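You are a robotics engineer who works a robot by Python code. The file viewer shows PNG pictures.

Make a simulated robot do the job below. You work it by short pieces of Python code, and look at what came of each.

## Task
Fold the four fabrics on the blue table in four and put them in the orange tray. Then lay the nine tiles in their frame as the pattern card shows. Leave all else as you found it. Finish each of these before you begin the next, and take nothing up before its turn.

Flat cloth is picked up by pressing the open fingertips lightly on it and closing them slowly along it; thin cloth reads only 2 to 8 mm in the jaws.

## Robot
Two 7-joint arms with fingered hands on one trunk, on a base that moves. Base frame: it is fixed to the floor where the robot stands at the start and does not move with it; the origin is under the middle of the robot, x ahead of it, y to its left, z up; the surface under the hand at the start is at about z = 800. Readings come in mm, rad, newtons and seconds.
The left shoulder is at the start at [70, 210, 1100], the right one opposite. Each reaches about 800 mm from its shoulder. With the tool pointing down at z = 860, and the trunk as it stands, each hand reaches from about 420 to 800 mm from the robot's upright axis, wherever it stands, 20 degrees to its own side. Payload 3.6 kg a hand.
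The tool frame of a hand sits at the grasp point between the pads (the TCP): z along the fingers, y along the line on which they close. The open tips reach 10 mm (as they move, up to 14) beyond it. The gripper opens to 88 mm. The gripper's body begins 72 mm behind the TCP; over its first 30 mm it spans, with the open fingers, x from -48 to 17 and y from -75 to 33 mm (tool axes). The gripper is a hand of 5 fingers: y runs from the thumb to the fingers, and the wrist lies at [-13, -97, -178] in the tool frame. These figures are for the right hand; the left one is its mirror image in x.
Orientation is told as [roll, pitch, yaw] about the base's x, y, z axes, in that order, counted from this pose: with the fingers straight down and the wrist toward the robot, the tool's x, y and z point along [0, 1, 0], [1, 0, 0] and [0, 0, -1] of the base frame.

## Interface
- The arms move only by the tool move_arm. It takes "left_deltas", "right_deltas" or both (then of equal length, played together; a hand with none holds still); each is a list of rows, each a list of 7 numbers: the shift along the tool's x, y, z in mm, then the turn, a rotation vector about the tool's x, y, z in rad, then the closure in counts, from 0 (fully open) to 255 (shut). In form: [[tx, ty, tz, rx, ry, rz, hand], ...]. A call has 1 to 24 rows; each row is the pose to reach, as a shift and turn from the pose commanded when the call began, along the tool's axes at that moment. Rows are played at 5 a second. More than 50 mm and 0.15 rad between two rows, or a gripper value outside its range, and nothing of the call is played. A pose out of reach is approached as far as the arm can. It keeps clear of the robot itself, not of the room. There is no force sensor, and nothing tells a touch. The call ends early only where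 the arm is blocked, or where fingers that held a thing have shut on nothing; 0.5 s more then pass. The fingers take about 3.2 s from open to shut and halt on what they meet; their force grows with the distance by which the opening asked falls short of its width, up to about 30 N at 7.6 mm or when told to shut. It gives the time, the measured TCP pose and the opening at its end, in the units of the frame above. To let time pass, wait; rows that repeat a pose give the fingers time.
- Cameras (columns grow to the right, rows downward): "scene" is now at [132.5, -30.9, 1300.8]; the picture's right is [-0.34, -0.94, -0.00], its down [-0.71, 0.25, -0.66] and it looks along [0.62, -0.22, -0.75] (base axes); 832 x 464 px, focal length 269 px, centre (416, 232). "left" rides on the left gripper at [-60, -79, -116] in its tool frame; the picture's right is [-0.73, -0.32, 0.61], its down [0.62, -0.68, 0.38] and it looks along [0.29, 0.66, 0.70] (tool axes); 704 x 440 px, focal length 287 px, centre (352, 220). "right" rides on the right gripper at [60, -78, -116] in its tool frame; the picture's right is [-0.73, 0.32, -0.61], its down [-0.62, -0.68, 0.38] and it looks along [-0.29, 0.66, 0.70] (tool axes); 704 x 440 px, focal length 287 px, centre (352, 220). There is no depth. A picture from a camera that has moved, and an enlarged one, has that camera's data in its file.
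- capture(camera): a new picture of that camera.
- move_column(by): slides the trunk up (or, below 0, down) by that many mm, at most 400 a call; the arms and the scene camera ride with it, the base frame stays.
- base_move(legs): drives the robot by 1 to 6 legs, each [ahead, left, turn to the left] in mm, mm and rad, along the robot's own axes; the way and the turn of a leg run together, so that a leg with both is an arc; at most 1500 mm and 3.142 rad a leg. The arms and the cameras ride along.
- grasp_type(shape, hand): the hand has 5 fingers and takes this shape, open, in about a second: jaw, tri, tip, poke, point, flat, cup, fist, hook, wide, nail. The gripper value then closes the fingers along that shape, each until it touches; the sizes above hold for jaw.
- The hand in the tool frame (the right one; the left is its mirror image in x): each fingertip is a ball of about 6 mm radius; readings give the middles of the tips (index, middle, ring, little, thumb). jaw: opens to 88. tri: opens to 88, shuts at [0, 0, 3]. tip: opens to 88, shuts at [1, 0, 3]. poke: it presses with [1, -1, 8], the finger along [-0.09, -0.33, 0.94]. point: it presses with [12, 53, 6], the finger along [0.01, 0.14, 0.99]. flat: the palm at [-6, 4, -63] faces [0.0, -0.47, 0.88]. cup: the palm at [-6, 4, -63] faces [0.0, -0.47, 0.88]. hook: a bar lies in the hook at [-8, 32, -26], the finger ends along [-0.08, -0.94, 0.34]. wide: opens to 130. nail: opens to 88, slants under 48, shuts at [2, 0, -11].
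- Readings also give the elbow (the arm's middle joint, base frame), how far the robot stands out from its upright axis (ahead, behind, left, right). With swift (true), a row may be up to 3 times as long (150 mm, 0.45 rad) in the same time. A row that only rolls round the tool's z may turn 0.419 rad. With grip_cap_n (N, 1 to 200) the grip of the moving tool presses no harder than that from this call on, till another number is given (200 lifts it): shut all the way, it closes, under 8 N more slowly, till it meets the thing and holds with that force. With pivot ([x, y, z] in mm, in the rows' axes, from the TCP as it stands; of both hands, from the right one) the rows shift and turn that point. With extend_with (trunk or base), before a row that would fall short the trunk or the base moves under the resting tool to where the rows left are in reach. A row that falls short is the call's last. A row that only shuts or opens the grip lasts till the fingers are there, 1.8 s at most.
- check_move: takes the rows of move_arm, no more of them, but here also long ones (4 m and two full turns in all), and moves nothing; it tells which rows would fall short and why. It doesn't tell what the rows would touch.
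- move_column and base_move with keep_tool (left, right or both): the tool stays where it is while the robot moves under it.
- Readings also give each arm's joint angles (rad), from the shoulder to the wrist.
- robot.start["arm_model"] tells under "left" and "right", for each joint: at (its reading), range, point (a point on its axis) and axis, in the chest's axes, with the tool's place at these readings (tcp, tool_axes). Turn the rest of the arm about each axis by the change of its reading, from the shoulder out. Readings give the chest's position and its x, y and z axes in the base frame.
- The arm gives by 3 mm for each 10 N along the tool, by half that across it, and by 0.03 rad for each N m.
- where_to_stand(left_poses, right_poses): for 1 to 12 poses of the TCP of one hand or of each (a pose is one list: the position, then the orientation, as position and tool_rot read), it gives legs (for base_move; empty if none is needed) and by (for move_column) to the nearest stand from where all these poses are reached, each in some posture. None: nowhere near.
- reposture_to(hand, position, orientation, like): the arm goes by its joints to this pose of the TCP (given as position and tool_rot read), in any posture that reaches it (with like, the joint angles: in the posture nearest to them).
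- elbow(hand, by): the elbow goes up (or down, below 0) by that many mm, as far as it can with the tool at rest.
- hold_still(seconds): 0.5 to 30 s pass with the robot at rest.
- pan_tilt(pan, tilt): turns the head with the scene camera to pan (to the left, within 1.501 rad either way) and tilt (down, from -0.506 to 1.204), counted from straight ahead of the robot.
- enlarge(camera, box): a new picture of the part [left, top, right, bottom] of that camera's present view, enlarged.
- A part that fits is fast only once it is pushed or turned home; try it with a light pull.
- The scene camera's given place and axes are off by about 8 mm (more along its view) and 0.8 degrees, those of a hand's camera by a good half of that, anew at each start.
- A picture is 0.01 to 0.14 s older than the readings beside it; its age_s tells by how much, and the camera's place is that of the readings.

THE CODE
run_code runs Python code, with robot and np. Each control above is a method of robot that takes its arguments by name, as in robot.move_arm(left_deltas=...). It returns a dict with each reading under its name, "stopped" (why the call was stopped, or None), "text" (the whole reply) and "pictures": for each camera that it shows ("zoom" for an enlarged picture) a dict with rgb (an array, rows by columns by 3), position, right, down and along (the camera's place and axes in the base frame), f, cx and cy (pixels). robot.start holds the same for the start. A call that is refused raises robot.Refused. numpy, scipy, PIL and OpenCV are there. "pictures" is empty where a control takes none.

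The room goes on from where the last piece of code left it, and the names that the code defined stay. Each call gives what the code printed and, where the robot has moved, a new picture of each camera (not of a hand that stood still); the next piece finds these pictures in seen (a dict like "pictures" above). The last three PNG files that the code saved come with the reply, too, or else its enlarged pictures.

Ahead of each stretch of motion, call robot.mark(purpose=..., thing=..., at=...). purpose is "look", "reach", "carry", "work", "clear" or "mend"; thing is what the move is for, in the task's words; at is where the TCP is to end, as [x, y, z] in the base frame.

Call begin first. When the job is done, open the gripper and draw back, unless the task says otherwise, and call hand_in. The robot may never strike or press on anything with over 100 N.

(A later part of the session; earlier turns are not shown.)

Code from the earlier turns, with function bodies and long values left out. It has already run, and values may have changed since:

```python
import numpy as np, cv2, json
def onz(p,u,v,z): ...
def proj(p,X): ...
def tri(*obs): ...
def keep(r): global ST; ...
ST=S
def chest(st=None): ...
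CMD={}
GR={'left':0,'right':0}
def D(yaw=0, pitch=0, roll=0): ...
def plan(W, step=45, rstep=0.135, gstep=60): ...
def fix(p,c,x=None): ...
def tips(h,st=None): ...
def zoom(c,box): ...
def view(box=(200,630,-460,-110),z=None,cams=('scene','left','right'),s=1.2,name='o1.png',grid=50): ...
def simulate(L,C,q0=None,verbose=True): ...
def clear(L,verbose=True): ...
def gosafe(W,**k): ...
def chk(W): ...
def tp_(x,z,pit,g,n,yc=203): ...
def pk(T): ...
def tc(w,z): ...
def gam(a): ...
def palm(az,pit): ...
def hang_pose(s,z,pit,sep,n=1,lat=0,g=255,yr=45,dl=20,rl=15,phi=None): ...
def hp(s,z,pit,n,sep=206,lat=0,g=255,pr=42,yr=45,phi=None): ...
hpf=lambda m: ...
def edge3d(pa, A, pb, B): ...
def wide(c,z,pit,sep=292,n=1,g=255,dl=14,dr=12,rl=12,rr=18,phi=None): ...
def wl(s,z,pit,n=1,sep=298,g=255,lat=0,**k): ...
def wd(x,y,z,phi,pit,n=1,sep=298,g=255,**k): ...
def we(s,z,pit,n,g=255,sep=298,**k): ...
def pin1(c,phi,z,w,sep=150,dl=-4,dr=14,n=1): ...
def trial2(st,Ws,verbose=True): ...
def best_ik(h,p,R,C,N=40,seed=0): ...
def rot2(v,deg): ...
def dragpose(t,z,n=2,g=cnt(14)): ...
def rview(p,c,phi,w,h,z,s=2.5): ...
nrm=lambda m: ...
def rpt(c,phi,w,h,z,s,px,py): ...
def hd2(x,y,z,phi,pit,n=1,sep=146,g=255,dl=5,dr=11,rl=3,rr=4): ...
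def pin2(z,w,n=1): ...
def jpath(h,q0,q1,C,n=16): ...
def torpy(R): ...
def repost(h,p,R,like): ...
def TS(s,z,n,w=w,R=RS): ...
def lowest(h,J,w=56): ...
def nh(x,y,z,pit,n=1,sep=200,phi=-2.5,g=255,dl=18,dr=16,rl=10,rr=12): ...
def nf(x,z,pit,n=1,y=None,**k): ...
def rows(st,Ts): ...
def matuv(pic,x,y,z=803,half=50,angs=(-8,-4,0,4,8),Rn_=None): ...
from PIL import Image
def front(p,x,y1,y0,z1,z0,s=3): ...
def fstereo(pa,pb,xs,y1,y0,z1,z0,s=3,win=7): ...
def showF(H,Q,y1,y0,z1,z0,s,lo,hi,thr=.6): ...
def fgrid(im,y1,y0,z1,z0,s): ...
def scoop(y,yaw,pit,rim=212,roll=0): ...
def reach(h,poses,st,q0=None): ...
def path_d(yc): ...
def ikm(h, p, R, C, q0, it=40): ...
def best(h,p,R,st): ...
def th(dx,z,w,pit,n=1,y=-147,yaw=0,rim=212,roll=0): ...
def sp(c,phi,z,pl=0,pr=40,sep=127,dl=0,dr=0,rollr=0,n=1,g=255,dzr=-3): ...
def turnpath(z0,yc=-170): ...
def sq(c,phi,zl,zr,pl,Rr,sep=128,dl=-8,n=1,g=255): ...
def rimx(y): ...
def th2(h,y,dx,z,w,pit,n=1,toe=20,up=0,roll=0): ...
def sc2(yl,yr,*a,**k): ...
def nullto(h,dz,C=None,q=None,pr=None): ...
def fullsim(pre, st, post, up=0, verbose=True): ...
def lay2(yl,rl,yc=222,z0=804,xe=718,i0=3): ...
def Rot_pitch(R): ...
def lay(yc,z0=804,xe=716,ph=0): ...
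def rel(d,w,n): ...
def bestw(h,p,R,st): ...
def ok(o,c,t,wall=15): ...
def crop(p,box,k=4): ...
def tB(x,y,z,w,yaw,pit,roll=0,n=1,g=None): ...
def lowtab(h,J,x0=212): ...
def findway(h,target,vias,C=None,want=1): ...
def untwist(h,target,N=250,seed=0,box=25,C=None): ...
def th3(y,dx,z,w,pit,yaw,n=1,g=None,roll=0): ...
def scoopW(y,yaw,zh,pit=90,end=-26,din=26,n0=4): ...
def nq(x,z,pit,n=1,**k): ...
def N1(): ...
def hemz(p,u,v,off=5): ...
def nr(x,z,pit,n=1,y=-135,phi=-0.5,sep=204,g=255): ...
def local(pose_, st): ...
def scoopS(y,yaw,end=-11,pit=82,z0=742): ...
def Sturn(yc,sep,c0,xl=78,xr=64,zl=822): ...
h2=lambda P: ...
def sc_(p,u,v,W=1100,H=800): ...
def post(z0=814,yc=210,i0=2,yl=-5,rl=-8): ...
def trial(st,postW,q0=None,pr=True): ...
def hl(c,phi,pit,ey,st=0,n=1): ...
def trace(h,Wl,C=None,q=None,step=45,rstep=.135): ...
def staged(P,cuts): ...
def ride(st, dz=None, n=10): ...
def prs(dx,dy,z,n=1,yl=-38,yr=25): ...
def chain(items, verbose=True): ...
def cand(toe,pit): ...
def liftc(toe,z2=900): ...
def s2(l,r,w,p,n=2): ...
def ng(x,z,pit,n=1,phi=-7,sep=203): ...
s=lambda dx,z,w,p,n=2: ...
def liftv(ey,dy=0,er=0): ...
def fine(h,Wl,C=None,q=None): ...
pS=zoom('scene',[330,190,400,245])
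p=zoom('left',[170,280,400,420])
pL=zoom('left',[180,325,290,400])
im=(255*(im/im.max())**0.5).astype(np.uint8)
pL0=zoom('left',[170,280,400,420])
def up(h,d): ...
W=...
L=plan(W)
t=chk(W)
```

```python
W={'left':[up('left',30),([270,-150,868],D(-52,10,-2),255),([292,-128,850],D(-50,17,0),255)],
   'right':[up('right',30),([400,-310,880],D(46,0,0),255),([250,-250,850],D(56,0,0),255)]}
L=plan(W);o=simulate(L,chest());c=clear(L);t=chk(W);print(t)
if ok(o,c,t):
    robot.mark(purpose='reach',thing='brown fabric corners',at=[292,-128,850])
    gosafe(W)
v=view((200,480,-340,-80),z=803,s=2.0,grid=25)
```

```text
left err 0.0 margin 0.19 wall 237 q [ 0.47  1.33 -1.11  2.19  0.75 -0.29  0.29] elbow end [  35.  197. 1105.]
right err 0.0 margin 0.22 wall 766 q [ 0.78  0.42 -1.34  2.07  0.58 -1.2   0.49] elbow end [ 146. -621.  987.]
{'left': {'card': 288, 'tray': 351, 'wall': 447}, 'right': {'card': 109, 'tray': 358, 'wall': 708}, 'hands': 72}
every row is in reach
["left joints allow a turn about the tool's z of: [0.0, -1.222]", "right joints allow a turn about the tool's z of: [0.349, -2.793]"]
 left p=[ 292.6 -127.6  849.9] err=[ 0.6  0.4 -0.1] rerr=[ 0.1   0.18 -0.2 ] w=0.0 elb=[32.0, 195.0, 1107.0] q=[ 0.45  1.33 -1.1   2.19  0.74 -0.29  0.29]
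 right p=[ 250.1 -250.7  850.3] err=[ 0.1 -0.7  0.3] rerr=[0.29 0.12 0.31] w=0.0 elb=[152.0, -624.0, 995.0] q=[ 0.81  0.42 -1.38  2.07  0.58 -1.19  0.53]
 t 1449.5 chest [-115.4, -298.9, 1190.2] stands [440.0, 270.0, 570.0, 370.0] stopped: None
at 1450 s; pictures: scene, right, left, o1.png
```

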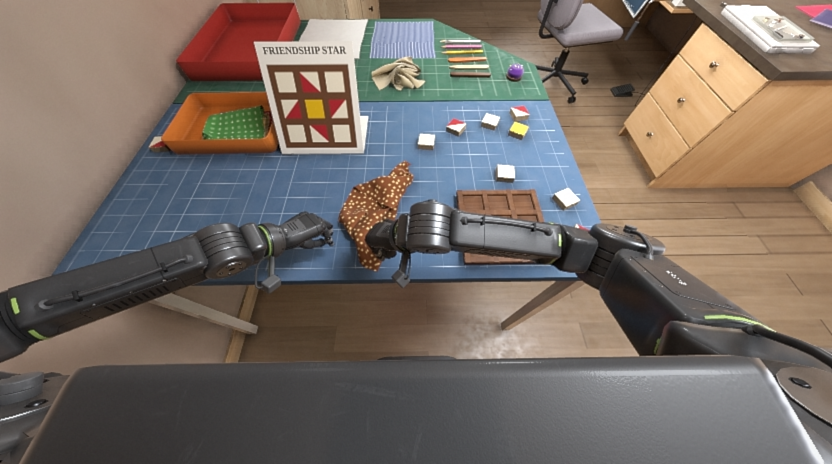

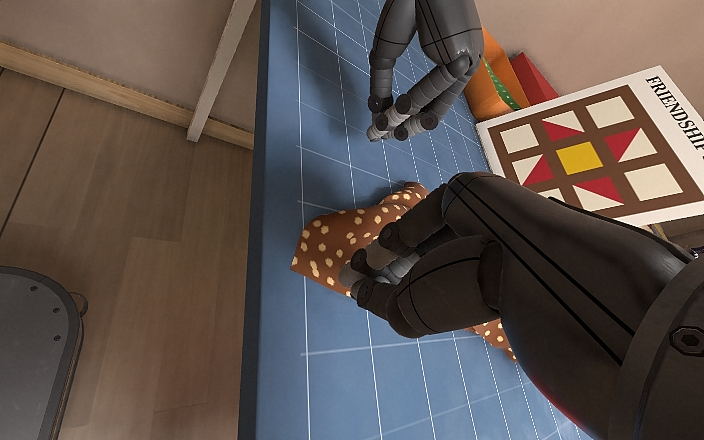

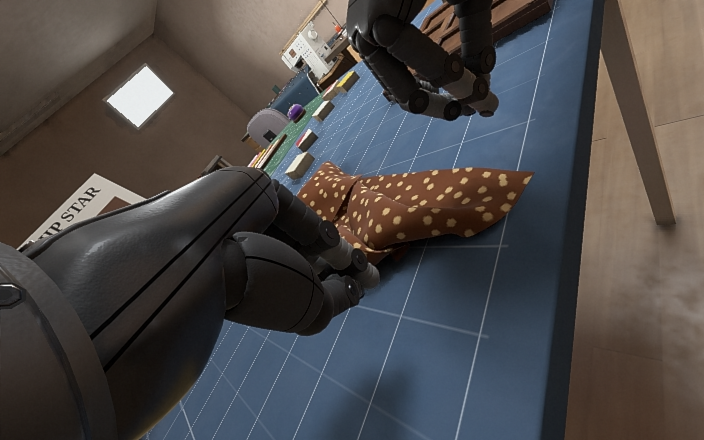

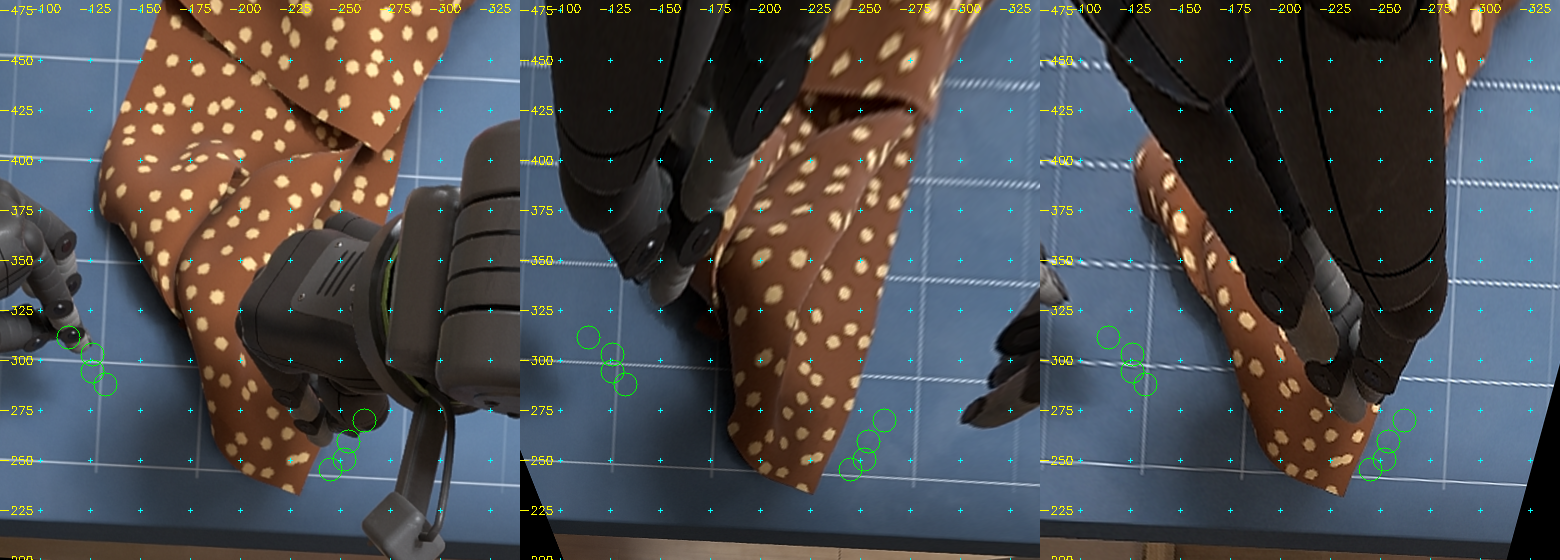

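```python
def br(p,name,g=0.5,size=None):
    im=p['rgb'].astype(float);im=(255*np.clip(im/np.percentile(im,99.5),0,1)**g).astype(np.uint8);I=Image.fromarray(im)
    if size: I=I.resize(size,Image.LANCZOS)
    I.save(name)
pL=zoom('left',[350,205,490,292]);br(pL,'z1.png',size=(1408,880))
pR=zoom('right',[320,165,440,240]);br(pR,'z2.png',size=(1408,880))
print(proj(pL,[[317,-169,802]])*2,proj(pR,[[317,-169,802]])*2)
```

```text
[[485.52 560.94]] [[613.38 468.37]]
at 1450 s; pictures: z1.png, z2.png
```

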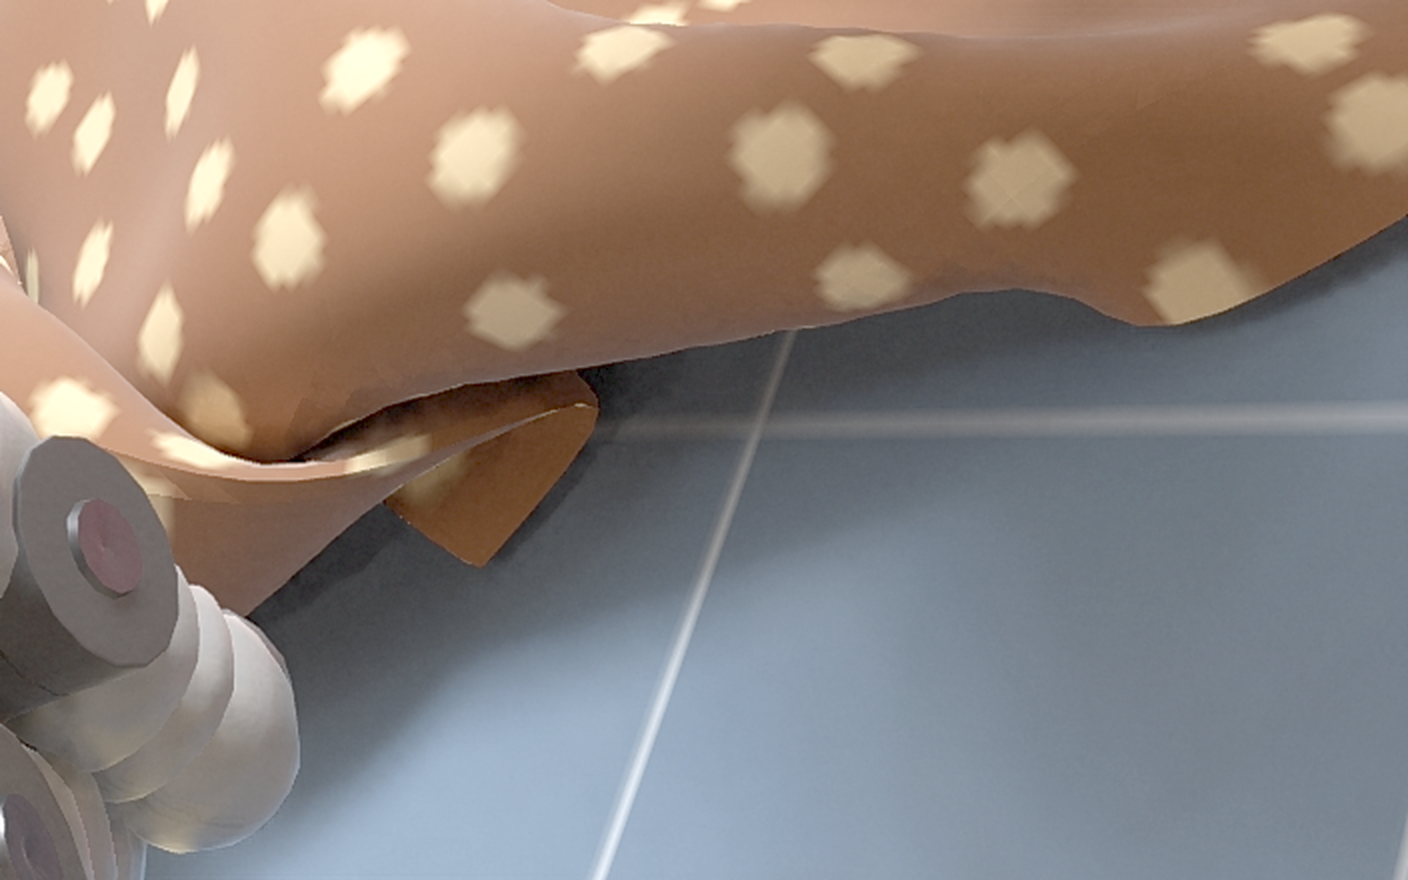

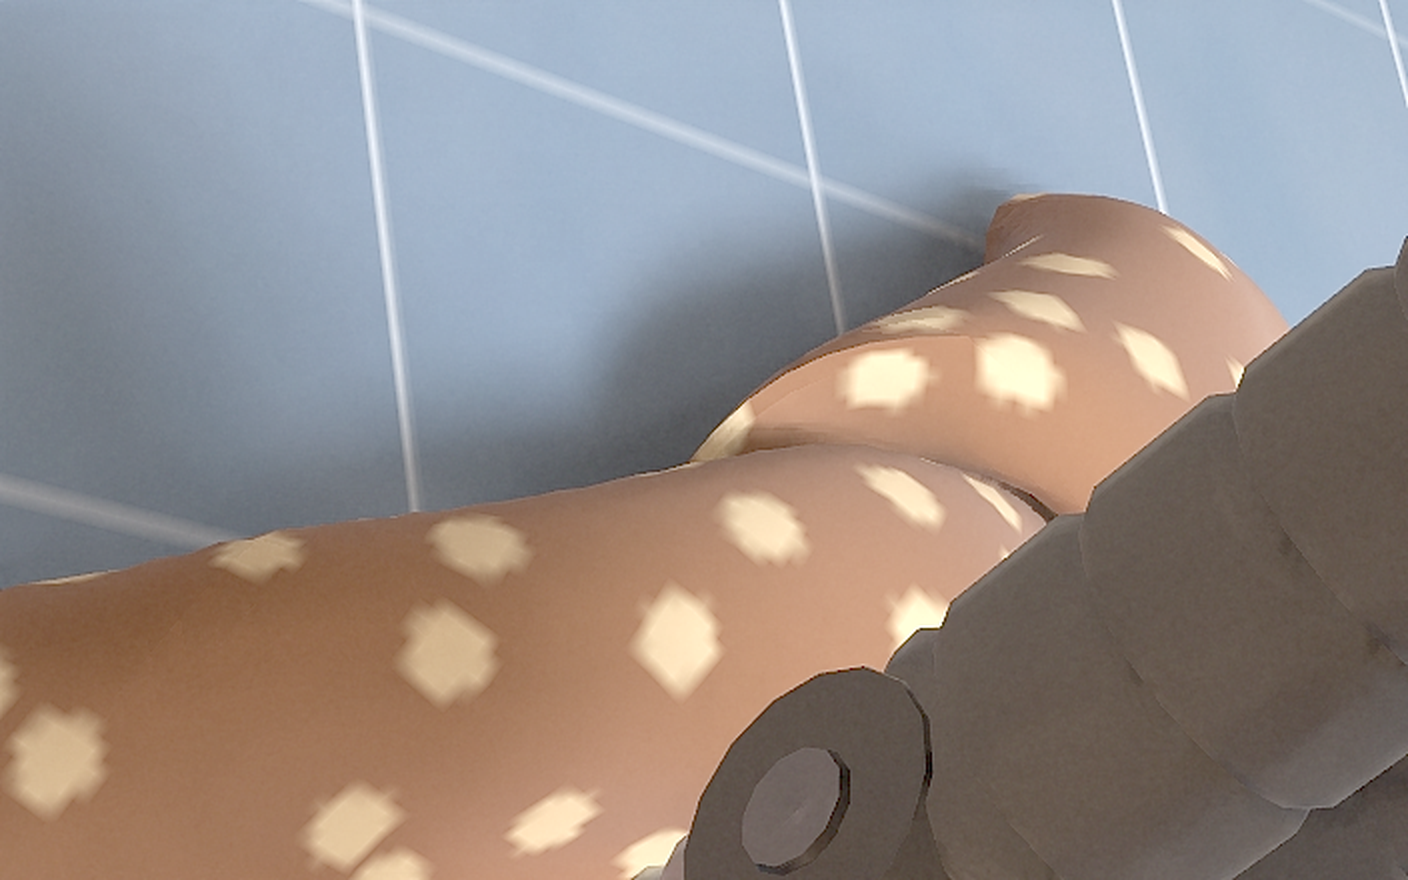

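```python
print('tip',tri((pL0,268,245),(pL,480/2,567/2)))
print('dot on fold',tri((pL0,226,237),(pL,385/2,455/2),(pR,725/2,432/2)))
print('big dot',tri((pL0,158,242),(pL,70/2,408/2),(pR,885/2,378/2)))
print('ridge dot',tri((pL0,255,204),(pL,513/2,312/2)))
for n,uv in [('F2',(597,405)),('hemB',(385,500)),('tip',(480,567))]: print(n,onz(pL,uv[0]/2,uv[1]/2,802).round(1),onz(pL,uv[0]/2,uv[1]/2,806).round(1))
```

```text
tip (array([ 318.05, -168.93,  801.22]), [0.1, 0.1])
dot on fold (array([ 317.74, -170.66,  813.1 ]), [0.9, 0.6, 0.4])
big dot (array([ 331.2 , -166.85,  822.48]), [3.8, 7.0, 3.3])
ridge dot (array([ 304.87, -178.44,  818.22]), [0.6, 0.6])
F2 [ 311.4 -181.9  802. ] [ 307.5 -179.1  806. ]
hemB [ 329.4 -174.6  802. ] [ 324.9 -172.   806. ]
tip [ 317.3 -168.5  802. ] [ 313.2 -166.1  806. ]
at 1450 s; pictures: none, as the robot has not moved
```

```python
W={'right':[([252,-219,828],D(56,0,0),255,3),([252,-217,808.7],D(56,0,0),255,4)]}
robot.mark(purpose='reach',thing='brown fabric corner',at=[252,-217,809])
gosafe(W)
W={'right':[([248,-300,808.7],D(56,0,0),255)]}
L=plan(W,step=14);o=simulate(L,chest());t=chk(W);print(t)
if 'every row' in t:
    robot.mark(purpose='work',thing='brown fabric',at=[248,-300,809])
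    gosafe(W,step=14)
v=view((200,480,-370,-110),z=803,s=2.0,grid=25)
```

```text
["right joints allow a turn about the tool's z of: [0.524, -2.443]"]
 right p=[ 251.9 -217.   810.1] err=[-0.1  0.   1.4] rerr=[0.23 0.   0.19] w=0.0 elb=[148.0, -591.0, 975.0] q=[ 0.76  0.31 -1.43  1.91  0.49 -1.11  0.52]
 t 1451.5 chest [-115.7, -298.6, 1190.2] stands [440.0, 270.0, 570.0, 330.0] stopped: None
right err 0.0 margin 0.32 wall 747 q [ 0.75  0.59 -1.41  2.07  0.56 -1.01  0.45] elbow end [ 122. -668.  996.]
every row is in reach
["right joints allow a turn about the tool's z of: [0.524, -3.665]"]
 right p=[ 247.4 -299.7  810.6] err=[-0.6  0.3  1.9] rerr=[-0.11 -0.    0.08] w=0.0 elb=[123.0, -670.0, 995.0] q=[ 0.75  0.59 -1.41  2.09  0.56 -1.02  0.47]
 t 1453.3 chest [-115.9, -299.1, 1189.6] stands [440.0, 270.0, 570.0, 420.0] stopped: None
at 1454 s; pictures: scene, right, o1.png
```

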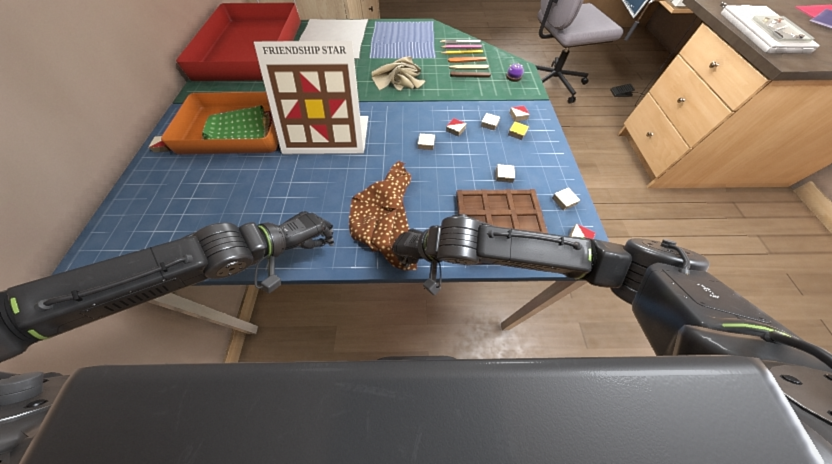

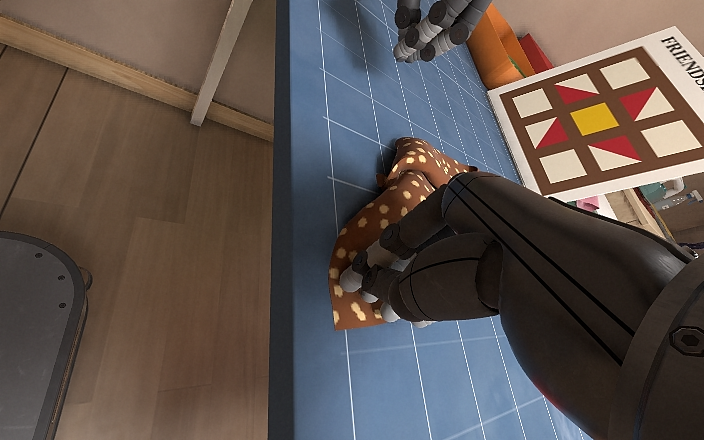

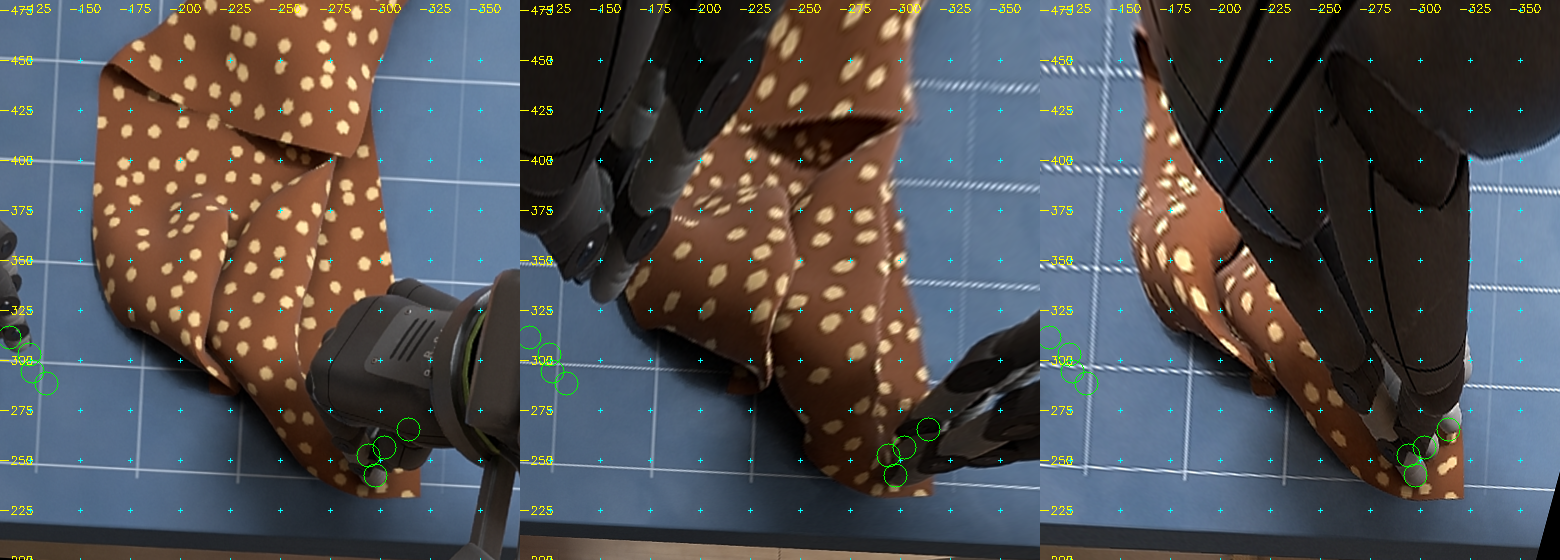

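```python
def zat(cam,P,w):
    p=fix(robot.capture(camera=cam)['pictures'][cam],cam);u,v=proj(p,[P])[0];H,Wd=p['rgb'].shape[:2];h=w*H/Wd
    x0=min(max(u-w/2,0),Wd-w);y0=min(max(v-h/2,0),H-h)
    return zoom(cam,[x0,y0,x0+w,y0+h])
P=[290,-215,805]
pL=zat('left',P,120);br(pL,'z1.png',size=(1056,660))
pR=zat('right',P,120);br(pR,'z2.png',size=(1056,660))
pS=zat('scene',P,80);br(pS,'z3.png',size=(1248,696))
```

```text
at 1457 s; pictures: z1.png, z2.png, z3.png
```

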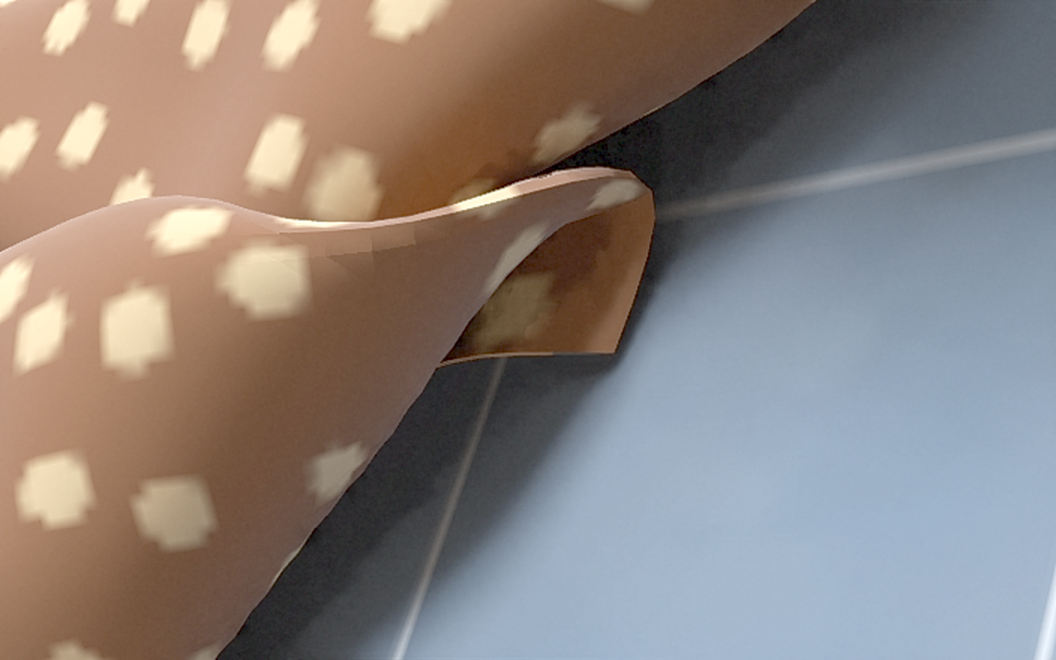

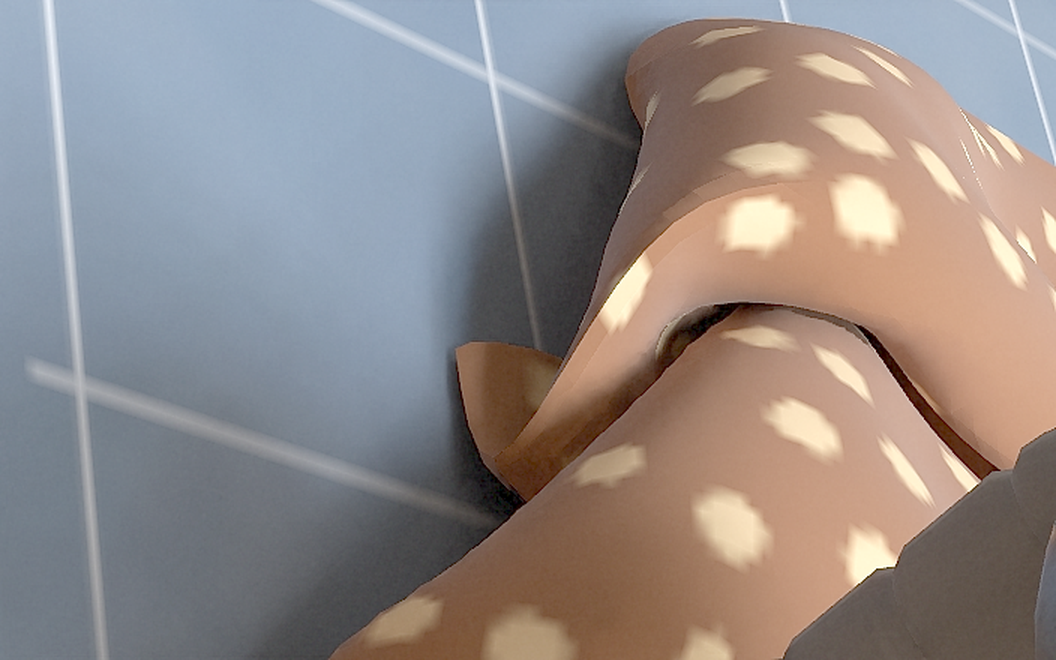

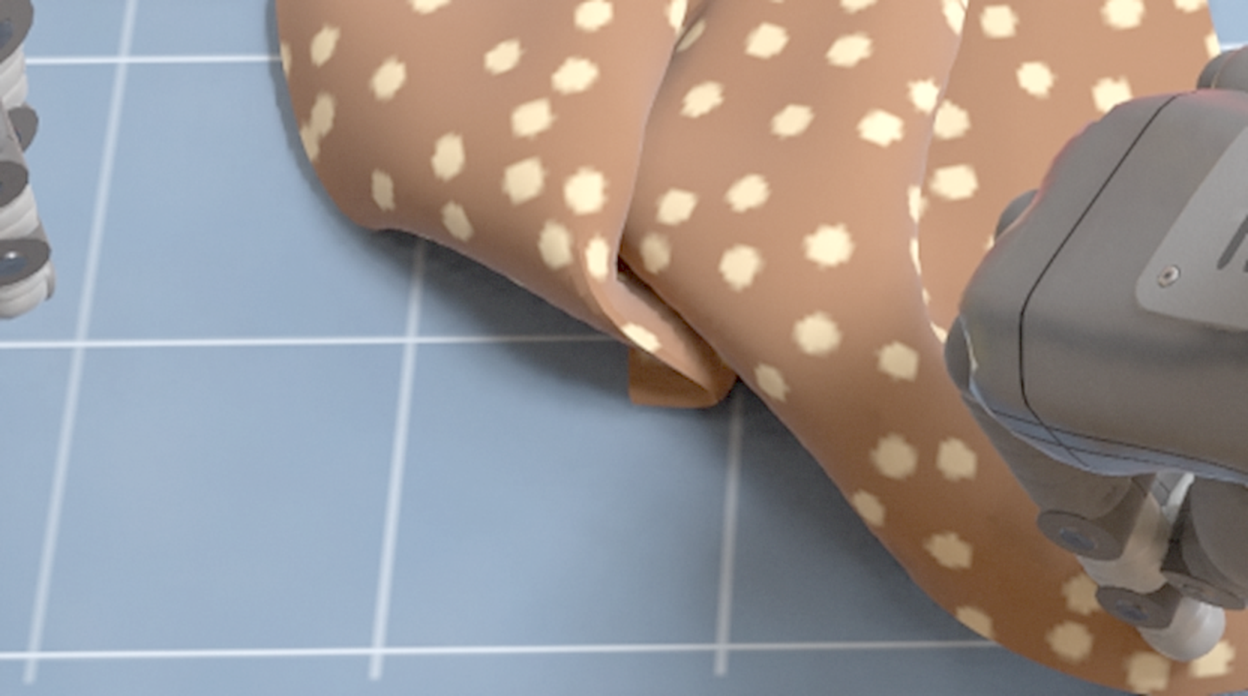

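```python
print(tri((pL,615/1.5,352/1.5),(pR,456/1.5,347/1.5),(pS,629/1.5,404/1.5)))
print(tri((pL,650/1.5,190/1.5),(pR,494/1.5,462/1.5),(pS,715/1.5,398/1.5)))
robot.mark(purpose='reach',thing='brown fabric corner',at=[288,-218,815])
r=keep(robot.grasp_type(shape='poke',hand='left'));print(r['text'][:900])
print(np.array(ST['left_fingertips']))
```

```text
(array([ 284.55, -215.03,  800.76]), [0.3, 0.5, 0.7])
(array([ 282.62, -228.69,  804.44]), [0.4, 0.6, 0.8])
t: 1458.3
left_position: [292.4, -127.6, 850.0]
left_tool_rot: [0.002, -0.295, -0.869]
left_width: 0.0
left_shape: poke
left_fingertips: [[-0.9, 6.4, 4.2], [6.9, -3.0, -35.3], [21.7, -5.1, -41.6], [32.2, -6.6, -46.8], [-8.2, 2.6, -33.1]]
left_joint angles: [0.456, 1.328, -1.098, 2.196, 0.74, -0.291, 0.293]
left_elbow: [32.0, 195.0, 1107.0]
right_position: [247.4, -299.7, 810.6]
right_tool_rot: [0.0, -0.002, 0.976]
right_width: 0.0
right_shape: jaw
right_fingertips: [[5.6, -1.2, 3.7], [-8.9, 2.9, 3.4], [-22.8, -1.9, -0.1], [-35.2, 0.6, -10.2], [-1.2, 7.1, -0.6]]
right_joint angles: [0.754, 0.592, -1.41, 2.086, 0.557, -1.023, 0.468]
right_elbow: [123.0, -670.0, 995.0]
trunk travel left (down, up): [-725.0, 215.0]
robot x, y, heading: [-114.7, -302.6, -0.048]
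stands out: [440.0, 270.0, 570.0, 420.0]
chest position: [-115.8, -298.9, 1189.6]
chest axes: [[0.9988, -0.0497, -0.0016], [0.0497, 0
[[ -0.9   6.4   4.2]
 [  6.9  -3.  -35.3]
 [ 21.7  -5.1 -41.6]
 [ 32.2  -6.6 -46.8]
 [ -8.2   2.6 -33.1]]
at 1458 s; pictures: scene
```

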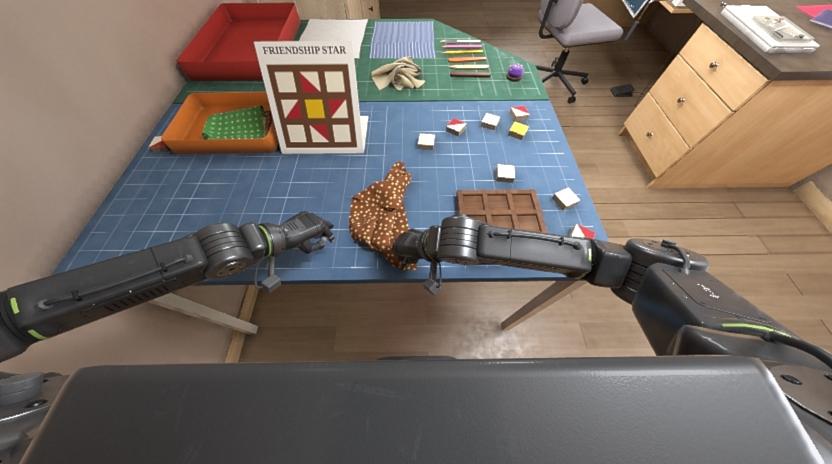

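```python
GR['left']=0
Rl=D(-50,19,0)
def tcp_for(h,ball,R,i=0): return np.array(ball,float)-R@np.array(ST[h+'_fingertips'])[i]
W={'left':[(tcp_for('left',[276,-195,832],Rl),Rl,0,3),(tcp_for('left',[281,-211,818],Rl),Rl,0,3)],'right':[(None,None,None)]*2}
L=plan(W);o=simulate(L,chest());c=clear(L);t=chk({'left':W['left']});print(t)
if ok(o,c,t): gosafe({'left':W['left']})
print(np.array(ST['left_fingertips'])[0],tips('left')[0])
P=[290,-215,805]
pL=zat('left',P,160);br(pL,'z1.png')
pR=zat('right',P,140);br(pR,'z2.png')
```

```text
left err 0.0 margin 0.27 wall 243 q [ 0.28  1.05 -1.    2.19  0.38 -0.47  0.47] elbow end [  39.  159. 1025.]
right err 0.0 margin 0.40 wall 816 q [ 0.75  0.59 -1.41  2.08  0.56 -1.01  0.46] elbow end [ 123. -668.  997.]
{'left': {'card': 273, 'tray': 366, 'wall': 467}, 'right': {'card': 332, 'tray': 496, 'wall': 758}, 'hands': 34}
every row is in reach
["left joints allow a turn about the tool's z of: [0.349, -1.571]"]
 left p=[ 277.3 -204.4  820.3] err=[0.38 0.34 0.41] rerr=[-0.08  0.17  0.02] w=0.0 elb=[36.0, 157.0, 1027.0] q=[ 0.27  1.05 -0.98  2.2   0.37 -0.46  0.47]
 t 1462.2 chest [-115.9, -299.2, 1189.6] stands [430.0, 270.0, 540.0, 420.0] stopped: None
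[-1.2  1.9  3. ] [ 278.17 -207.29  818.08]
at 1463 s; pictures: scene, left, z1.png, z2.png
```

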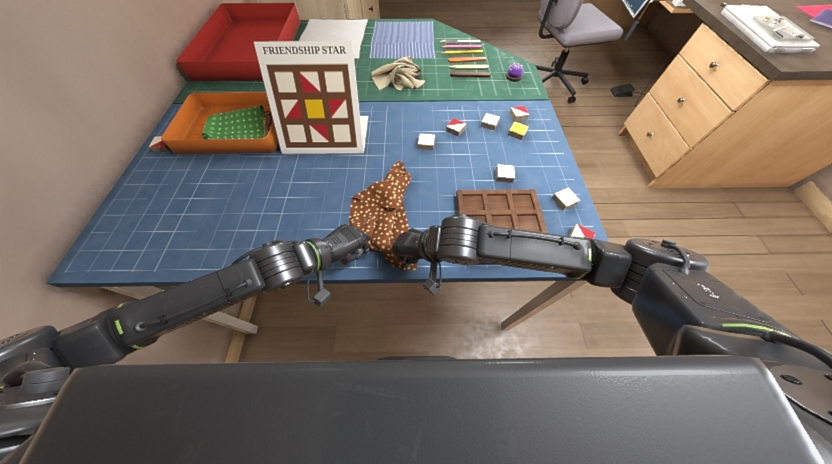

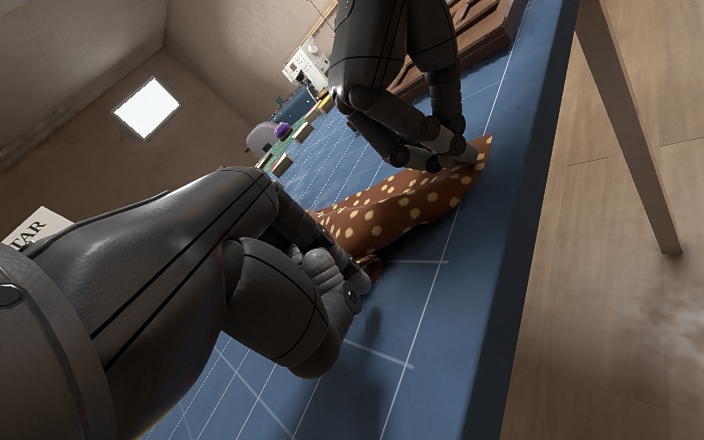

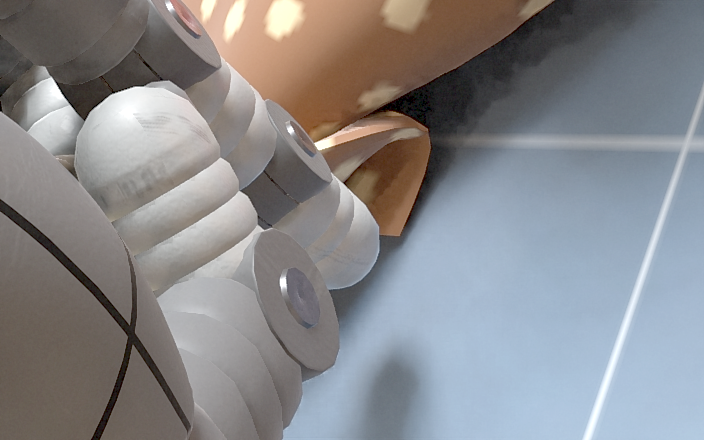

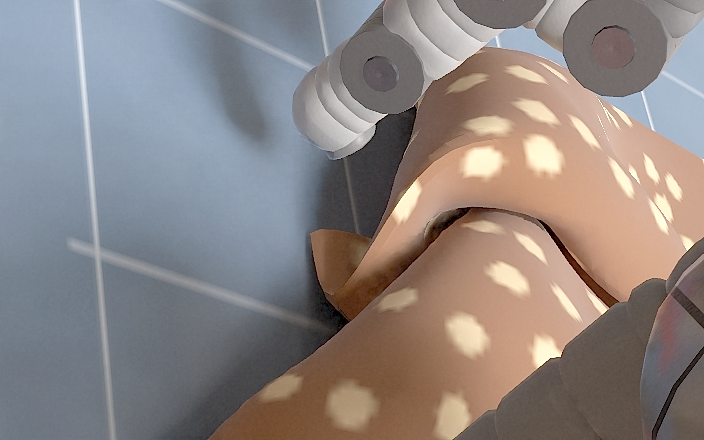

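```python
W={'left':[(tcp_for('left',[283.5,-215,813],Rl),Rl,0,2),(tcp_for('left',[288.5,-219.5,809],Rl),Rl,0,2),(tcp_for('left',[289,-220,804.5],Rl),Rl,0,3)]}
robot.mark(purpose='reach',thing='brown fabric corner',at=[289,-220,807])
gosafe(W)
print(np.array(ST['left_fingertips'])[0],tips('left')[0])
pL=zat('left',P,160);br(pL,'z1.png')
pR=zat('right',P,140);br(pR,'z2.png')
```

```text
["left joints allow a turn about the tool's z of: [0.349, -1.571]"]
 left p=[ 288.5 -217.   808. ] err=[0.36 0.1  1.28] rerr=[-0.19  0.17  0.02] w=0.0 elb=[45.0, 144.0, 1012.0] q=[ 0.29  0.98 -1.01  2.13  0.38 -0.47  0.44]
 t 1464.5 chest [-116.1, -299.3, 1189.7] stands [440.0, 270.0, 530.0, 420.0] stopped: None
[-2.5 -0.1  3.3] [ 287.23 -219.36  804.84]
at 1465 s; pictures: scene, left, z1.png, z2.png
```

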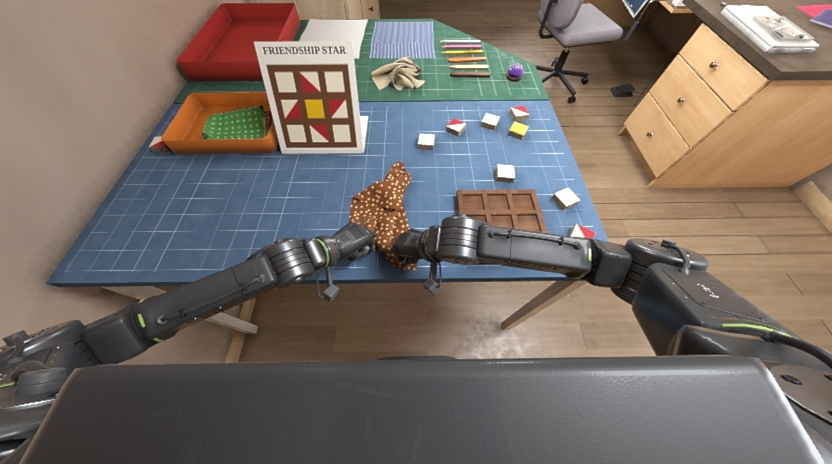

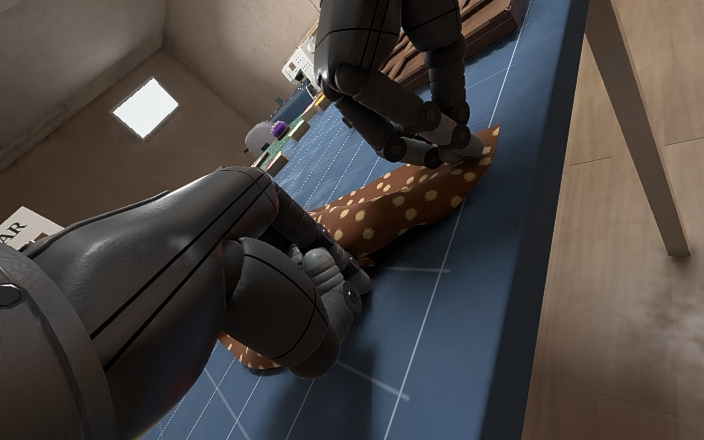

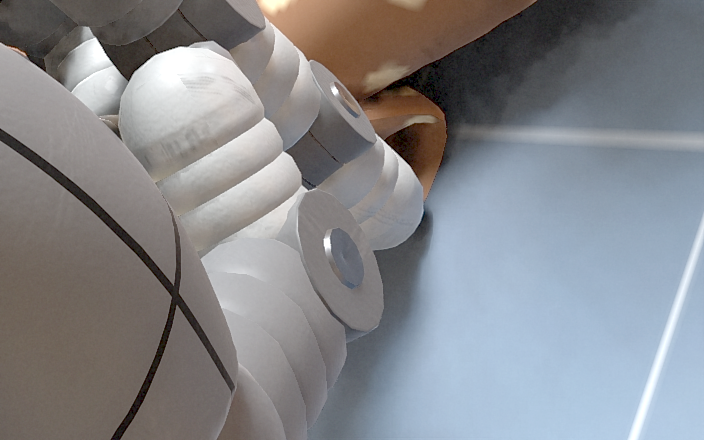

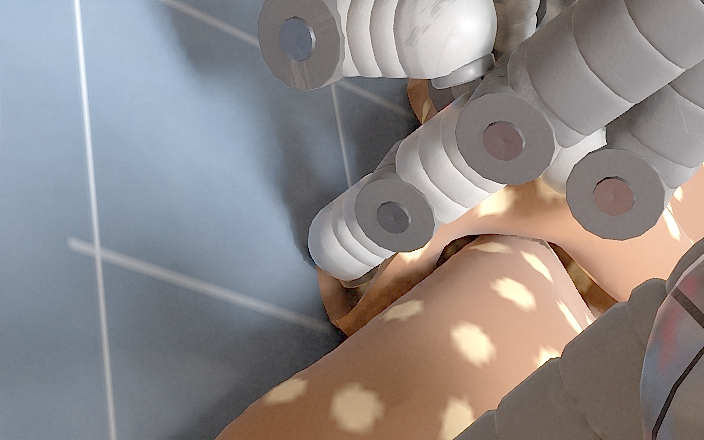

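```python
W={'left':[(CMD['left'][0]+[0,0,-1],Rl,0,1),(None,None,None)],'right':[(None,None,None),([246,-345,808.7],D(56,0,0),255)]}
robot.mark(purpose='work',thing='brown fabric',at=[246,-345,809])
gosafe(W,step=11)
pL=zat('left',P,200);br(pL,'z1.png')
v=view((200,480,-420,-160),z=803,s=2.0,grid=25)
```

```text
["left joints allow a turn about the tool's z of: [0.349, -1.571]", "right joints allow a turn about the tool's z of: [0.698, -3.665]"]
 left p=[ 288.4 -217.1  807.9] err=[0.26 0.   2.18] rerr=[-0.19  0.17  0.02] w=0.0 elb=[45.0, 144.0, 1011.0] q=[ 0.29  0.98 -1.01  2.13  0.38 -0.47  0.44]
 right p=[ 245.7 -344.9  810.6] err=[-0.3  0.1  1.9] rerr=[-0.11  0.11  0.19] w=0.0 elb=[103.0, -708.0, 1013.0] q=[ 0.75  0.74 -1.4   2.14  0.61 -0.95  0.41]
 t 1466.7 chest [-116.5, -299.4, 1189.7] stands [440.0, 270.0, 530.0, 460.0] stopped: None
at 1467 s; pictures: scene, right, z1.png, o1.png
```

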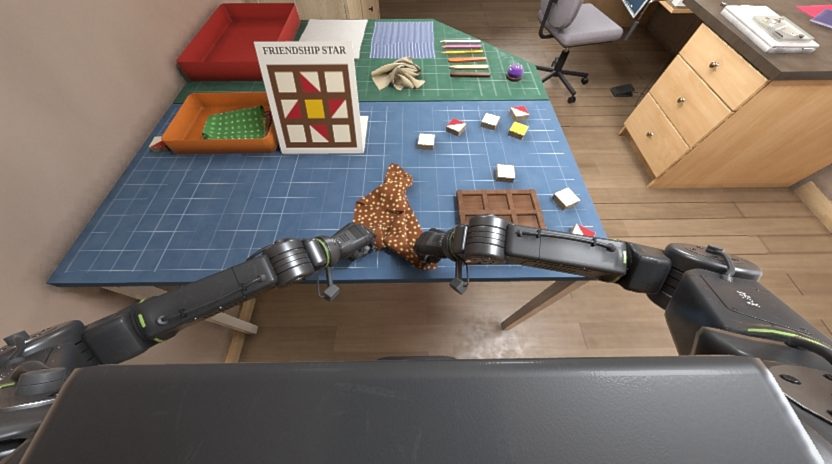

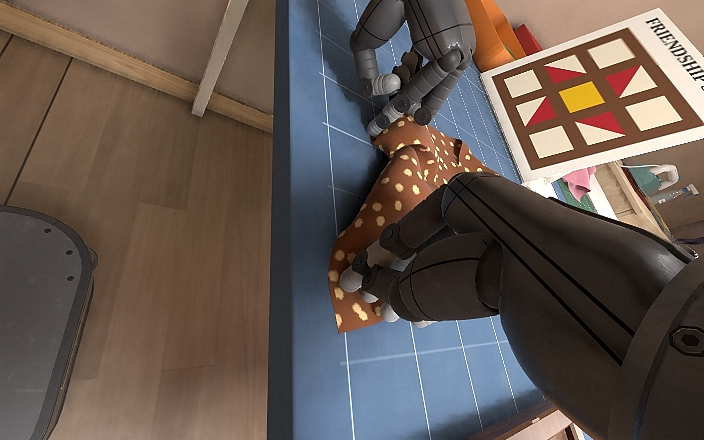

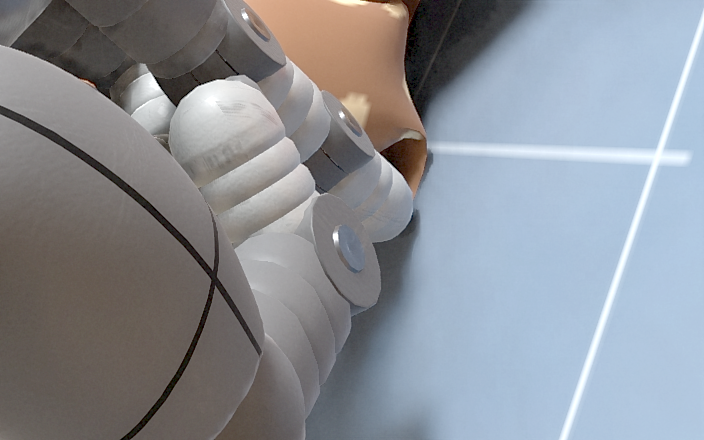

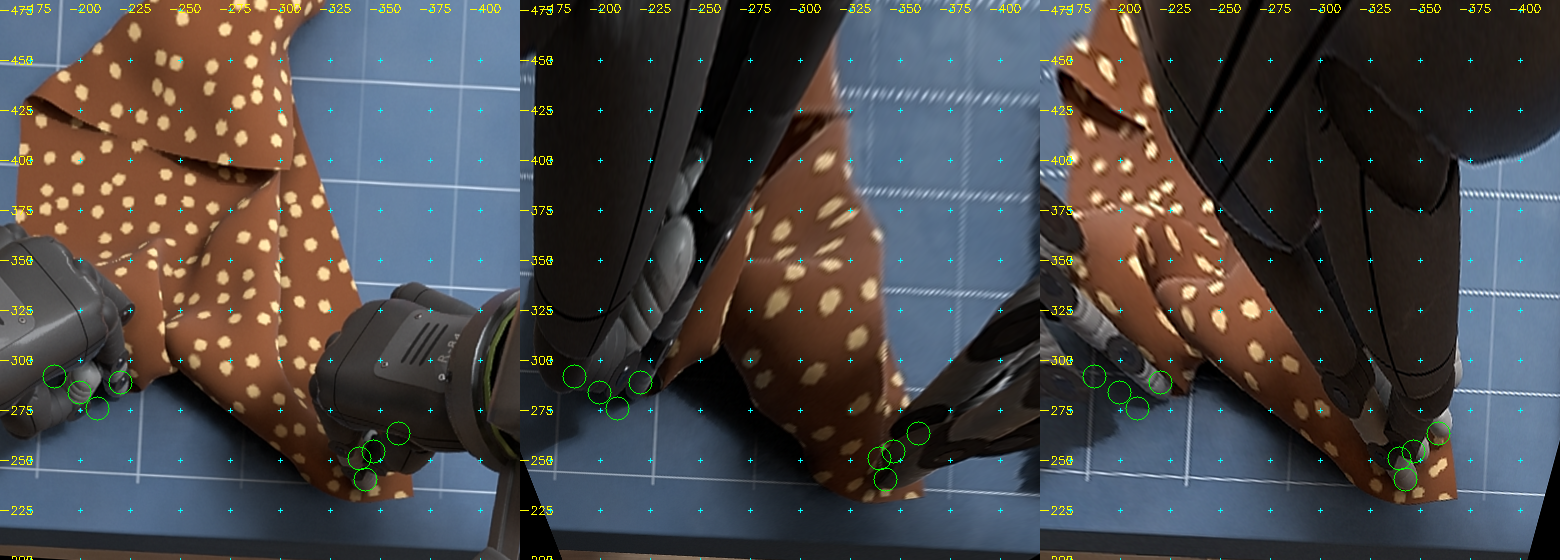

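```python
pl=CMD['left'][0].copy()
W={'left':[(None,None,None),(pl+[-14,26,0],Rl,0)],'right':[([244,-382,808.7],D(56,0,0),255),(None,None,None)]}
L=plan(W,step=10);o=simulate(L,chest());c=clear(L);t=chk(W);print(t)
robot.mark(purpose='work',thing='brown fabric',at=[244,-382,809])
if ok(o,c,t): gosafe(W,step=10)
pL=zat('left',tips('left')[0],200);br(pL,'z1.png')
v=view((200,480,-430,-150),z=803,s=1.9,grid=25)
```

```text
left err 0.0 margin 0.36 wall 271 q [ 0.24  1.07 -0.99  2.15  0.38 -0.4   0.45] elbow end [  31.  163. 1029.]
right err 0.0 margin 0.35 wall 871 q [ 0.75  0.87 -1.4   2.16  0.68 -0.86  0.34] elbow end [  84. -734. 1033.]
{'left': {'card': 266, 'tray': 398, 'wall': 507}, 'right': {'card': 356, 'tray': 539, 'wall': 812}, 'hands': 77}
every row is in reach
["left joints allow a turn about the tool's z of: [0.349, -1.571]", "right joints allow a turn about the tool's z of: [0.698, -3.84]"]
 left p=[ 274.4 -191.6  807.6] err=[ 0.26 -0.5   1.88] rerr=[-0.19  0.15 -0.09] w=0.0 elb=[29.0, 162.0, 1031.0] q=[ 0.23  1.08 -0.98  2.16  0.36 -0.39  0.46]
 right p=[ 243.5 -381.6  810.6] err=[-0.5  0.4  1.9] rerr=[-0.11  0.11  0.19] w=0.0 elb=[84.0, -736.0, 1030.0] q=[ 0.74  0.86 -1.39  2.18  0.67 -0.87  0.35]
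 t 1471.3 chest [-116.2, -299.8, 1189.6] stands [420.0, 270.0, 540.0, 490.0] stopped: None
at 1472 s; pictures: scene, right, left, z1.png, o1.png
```

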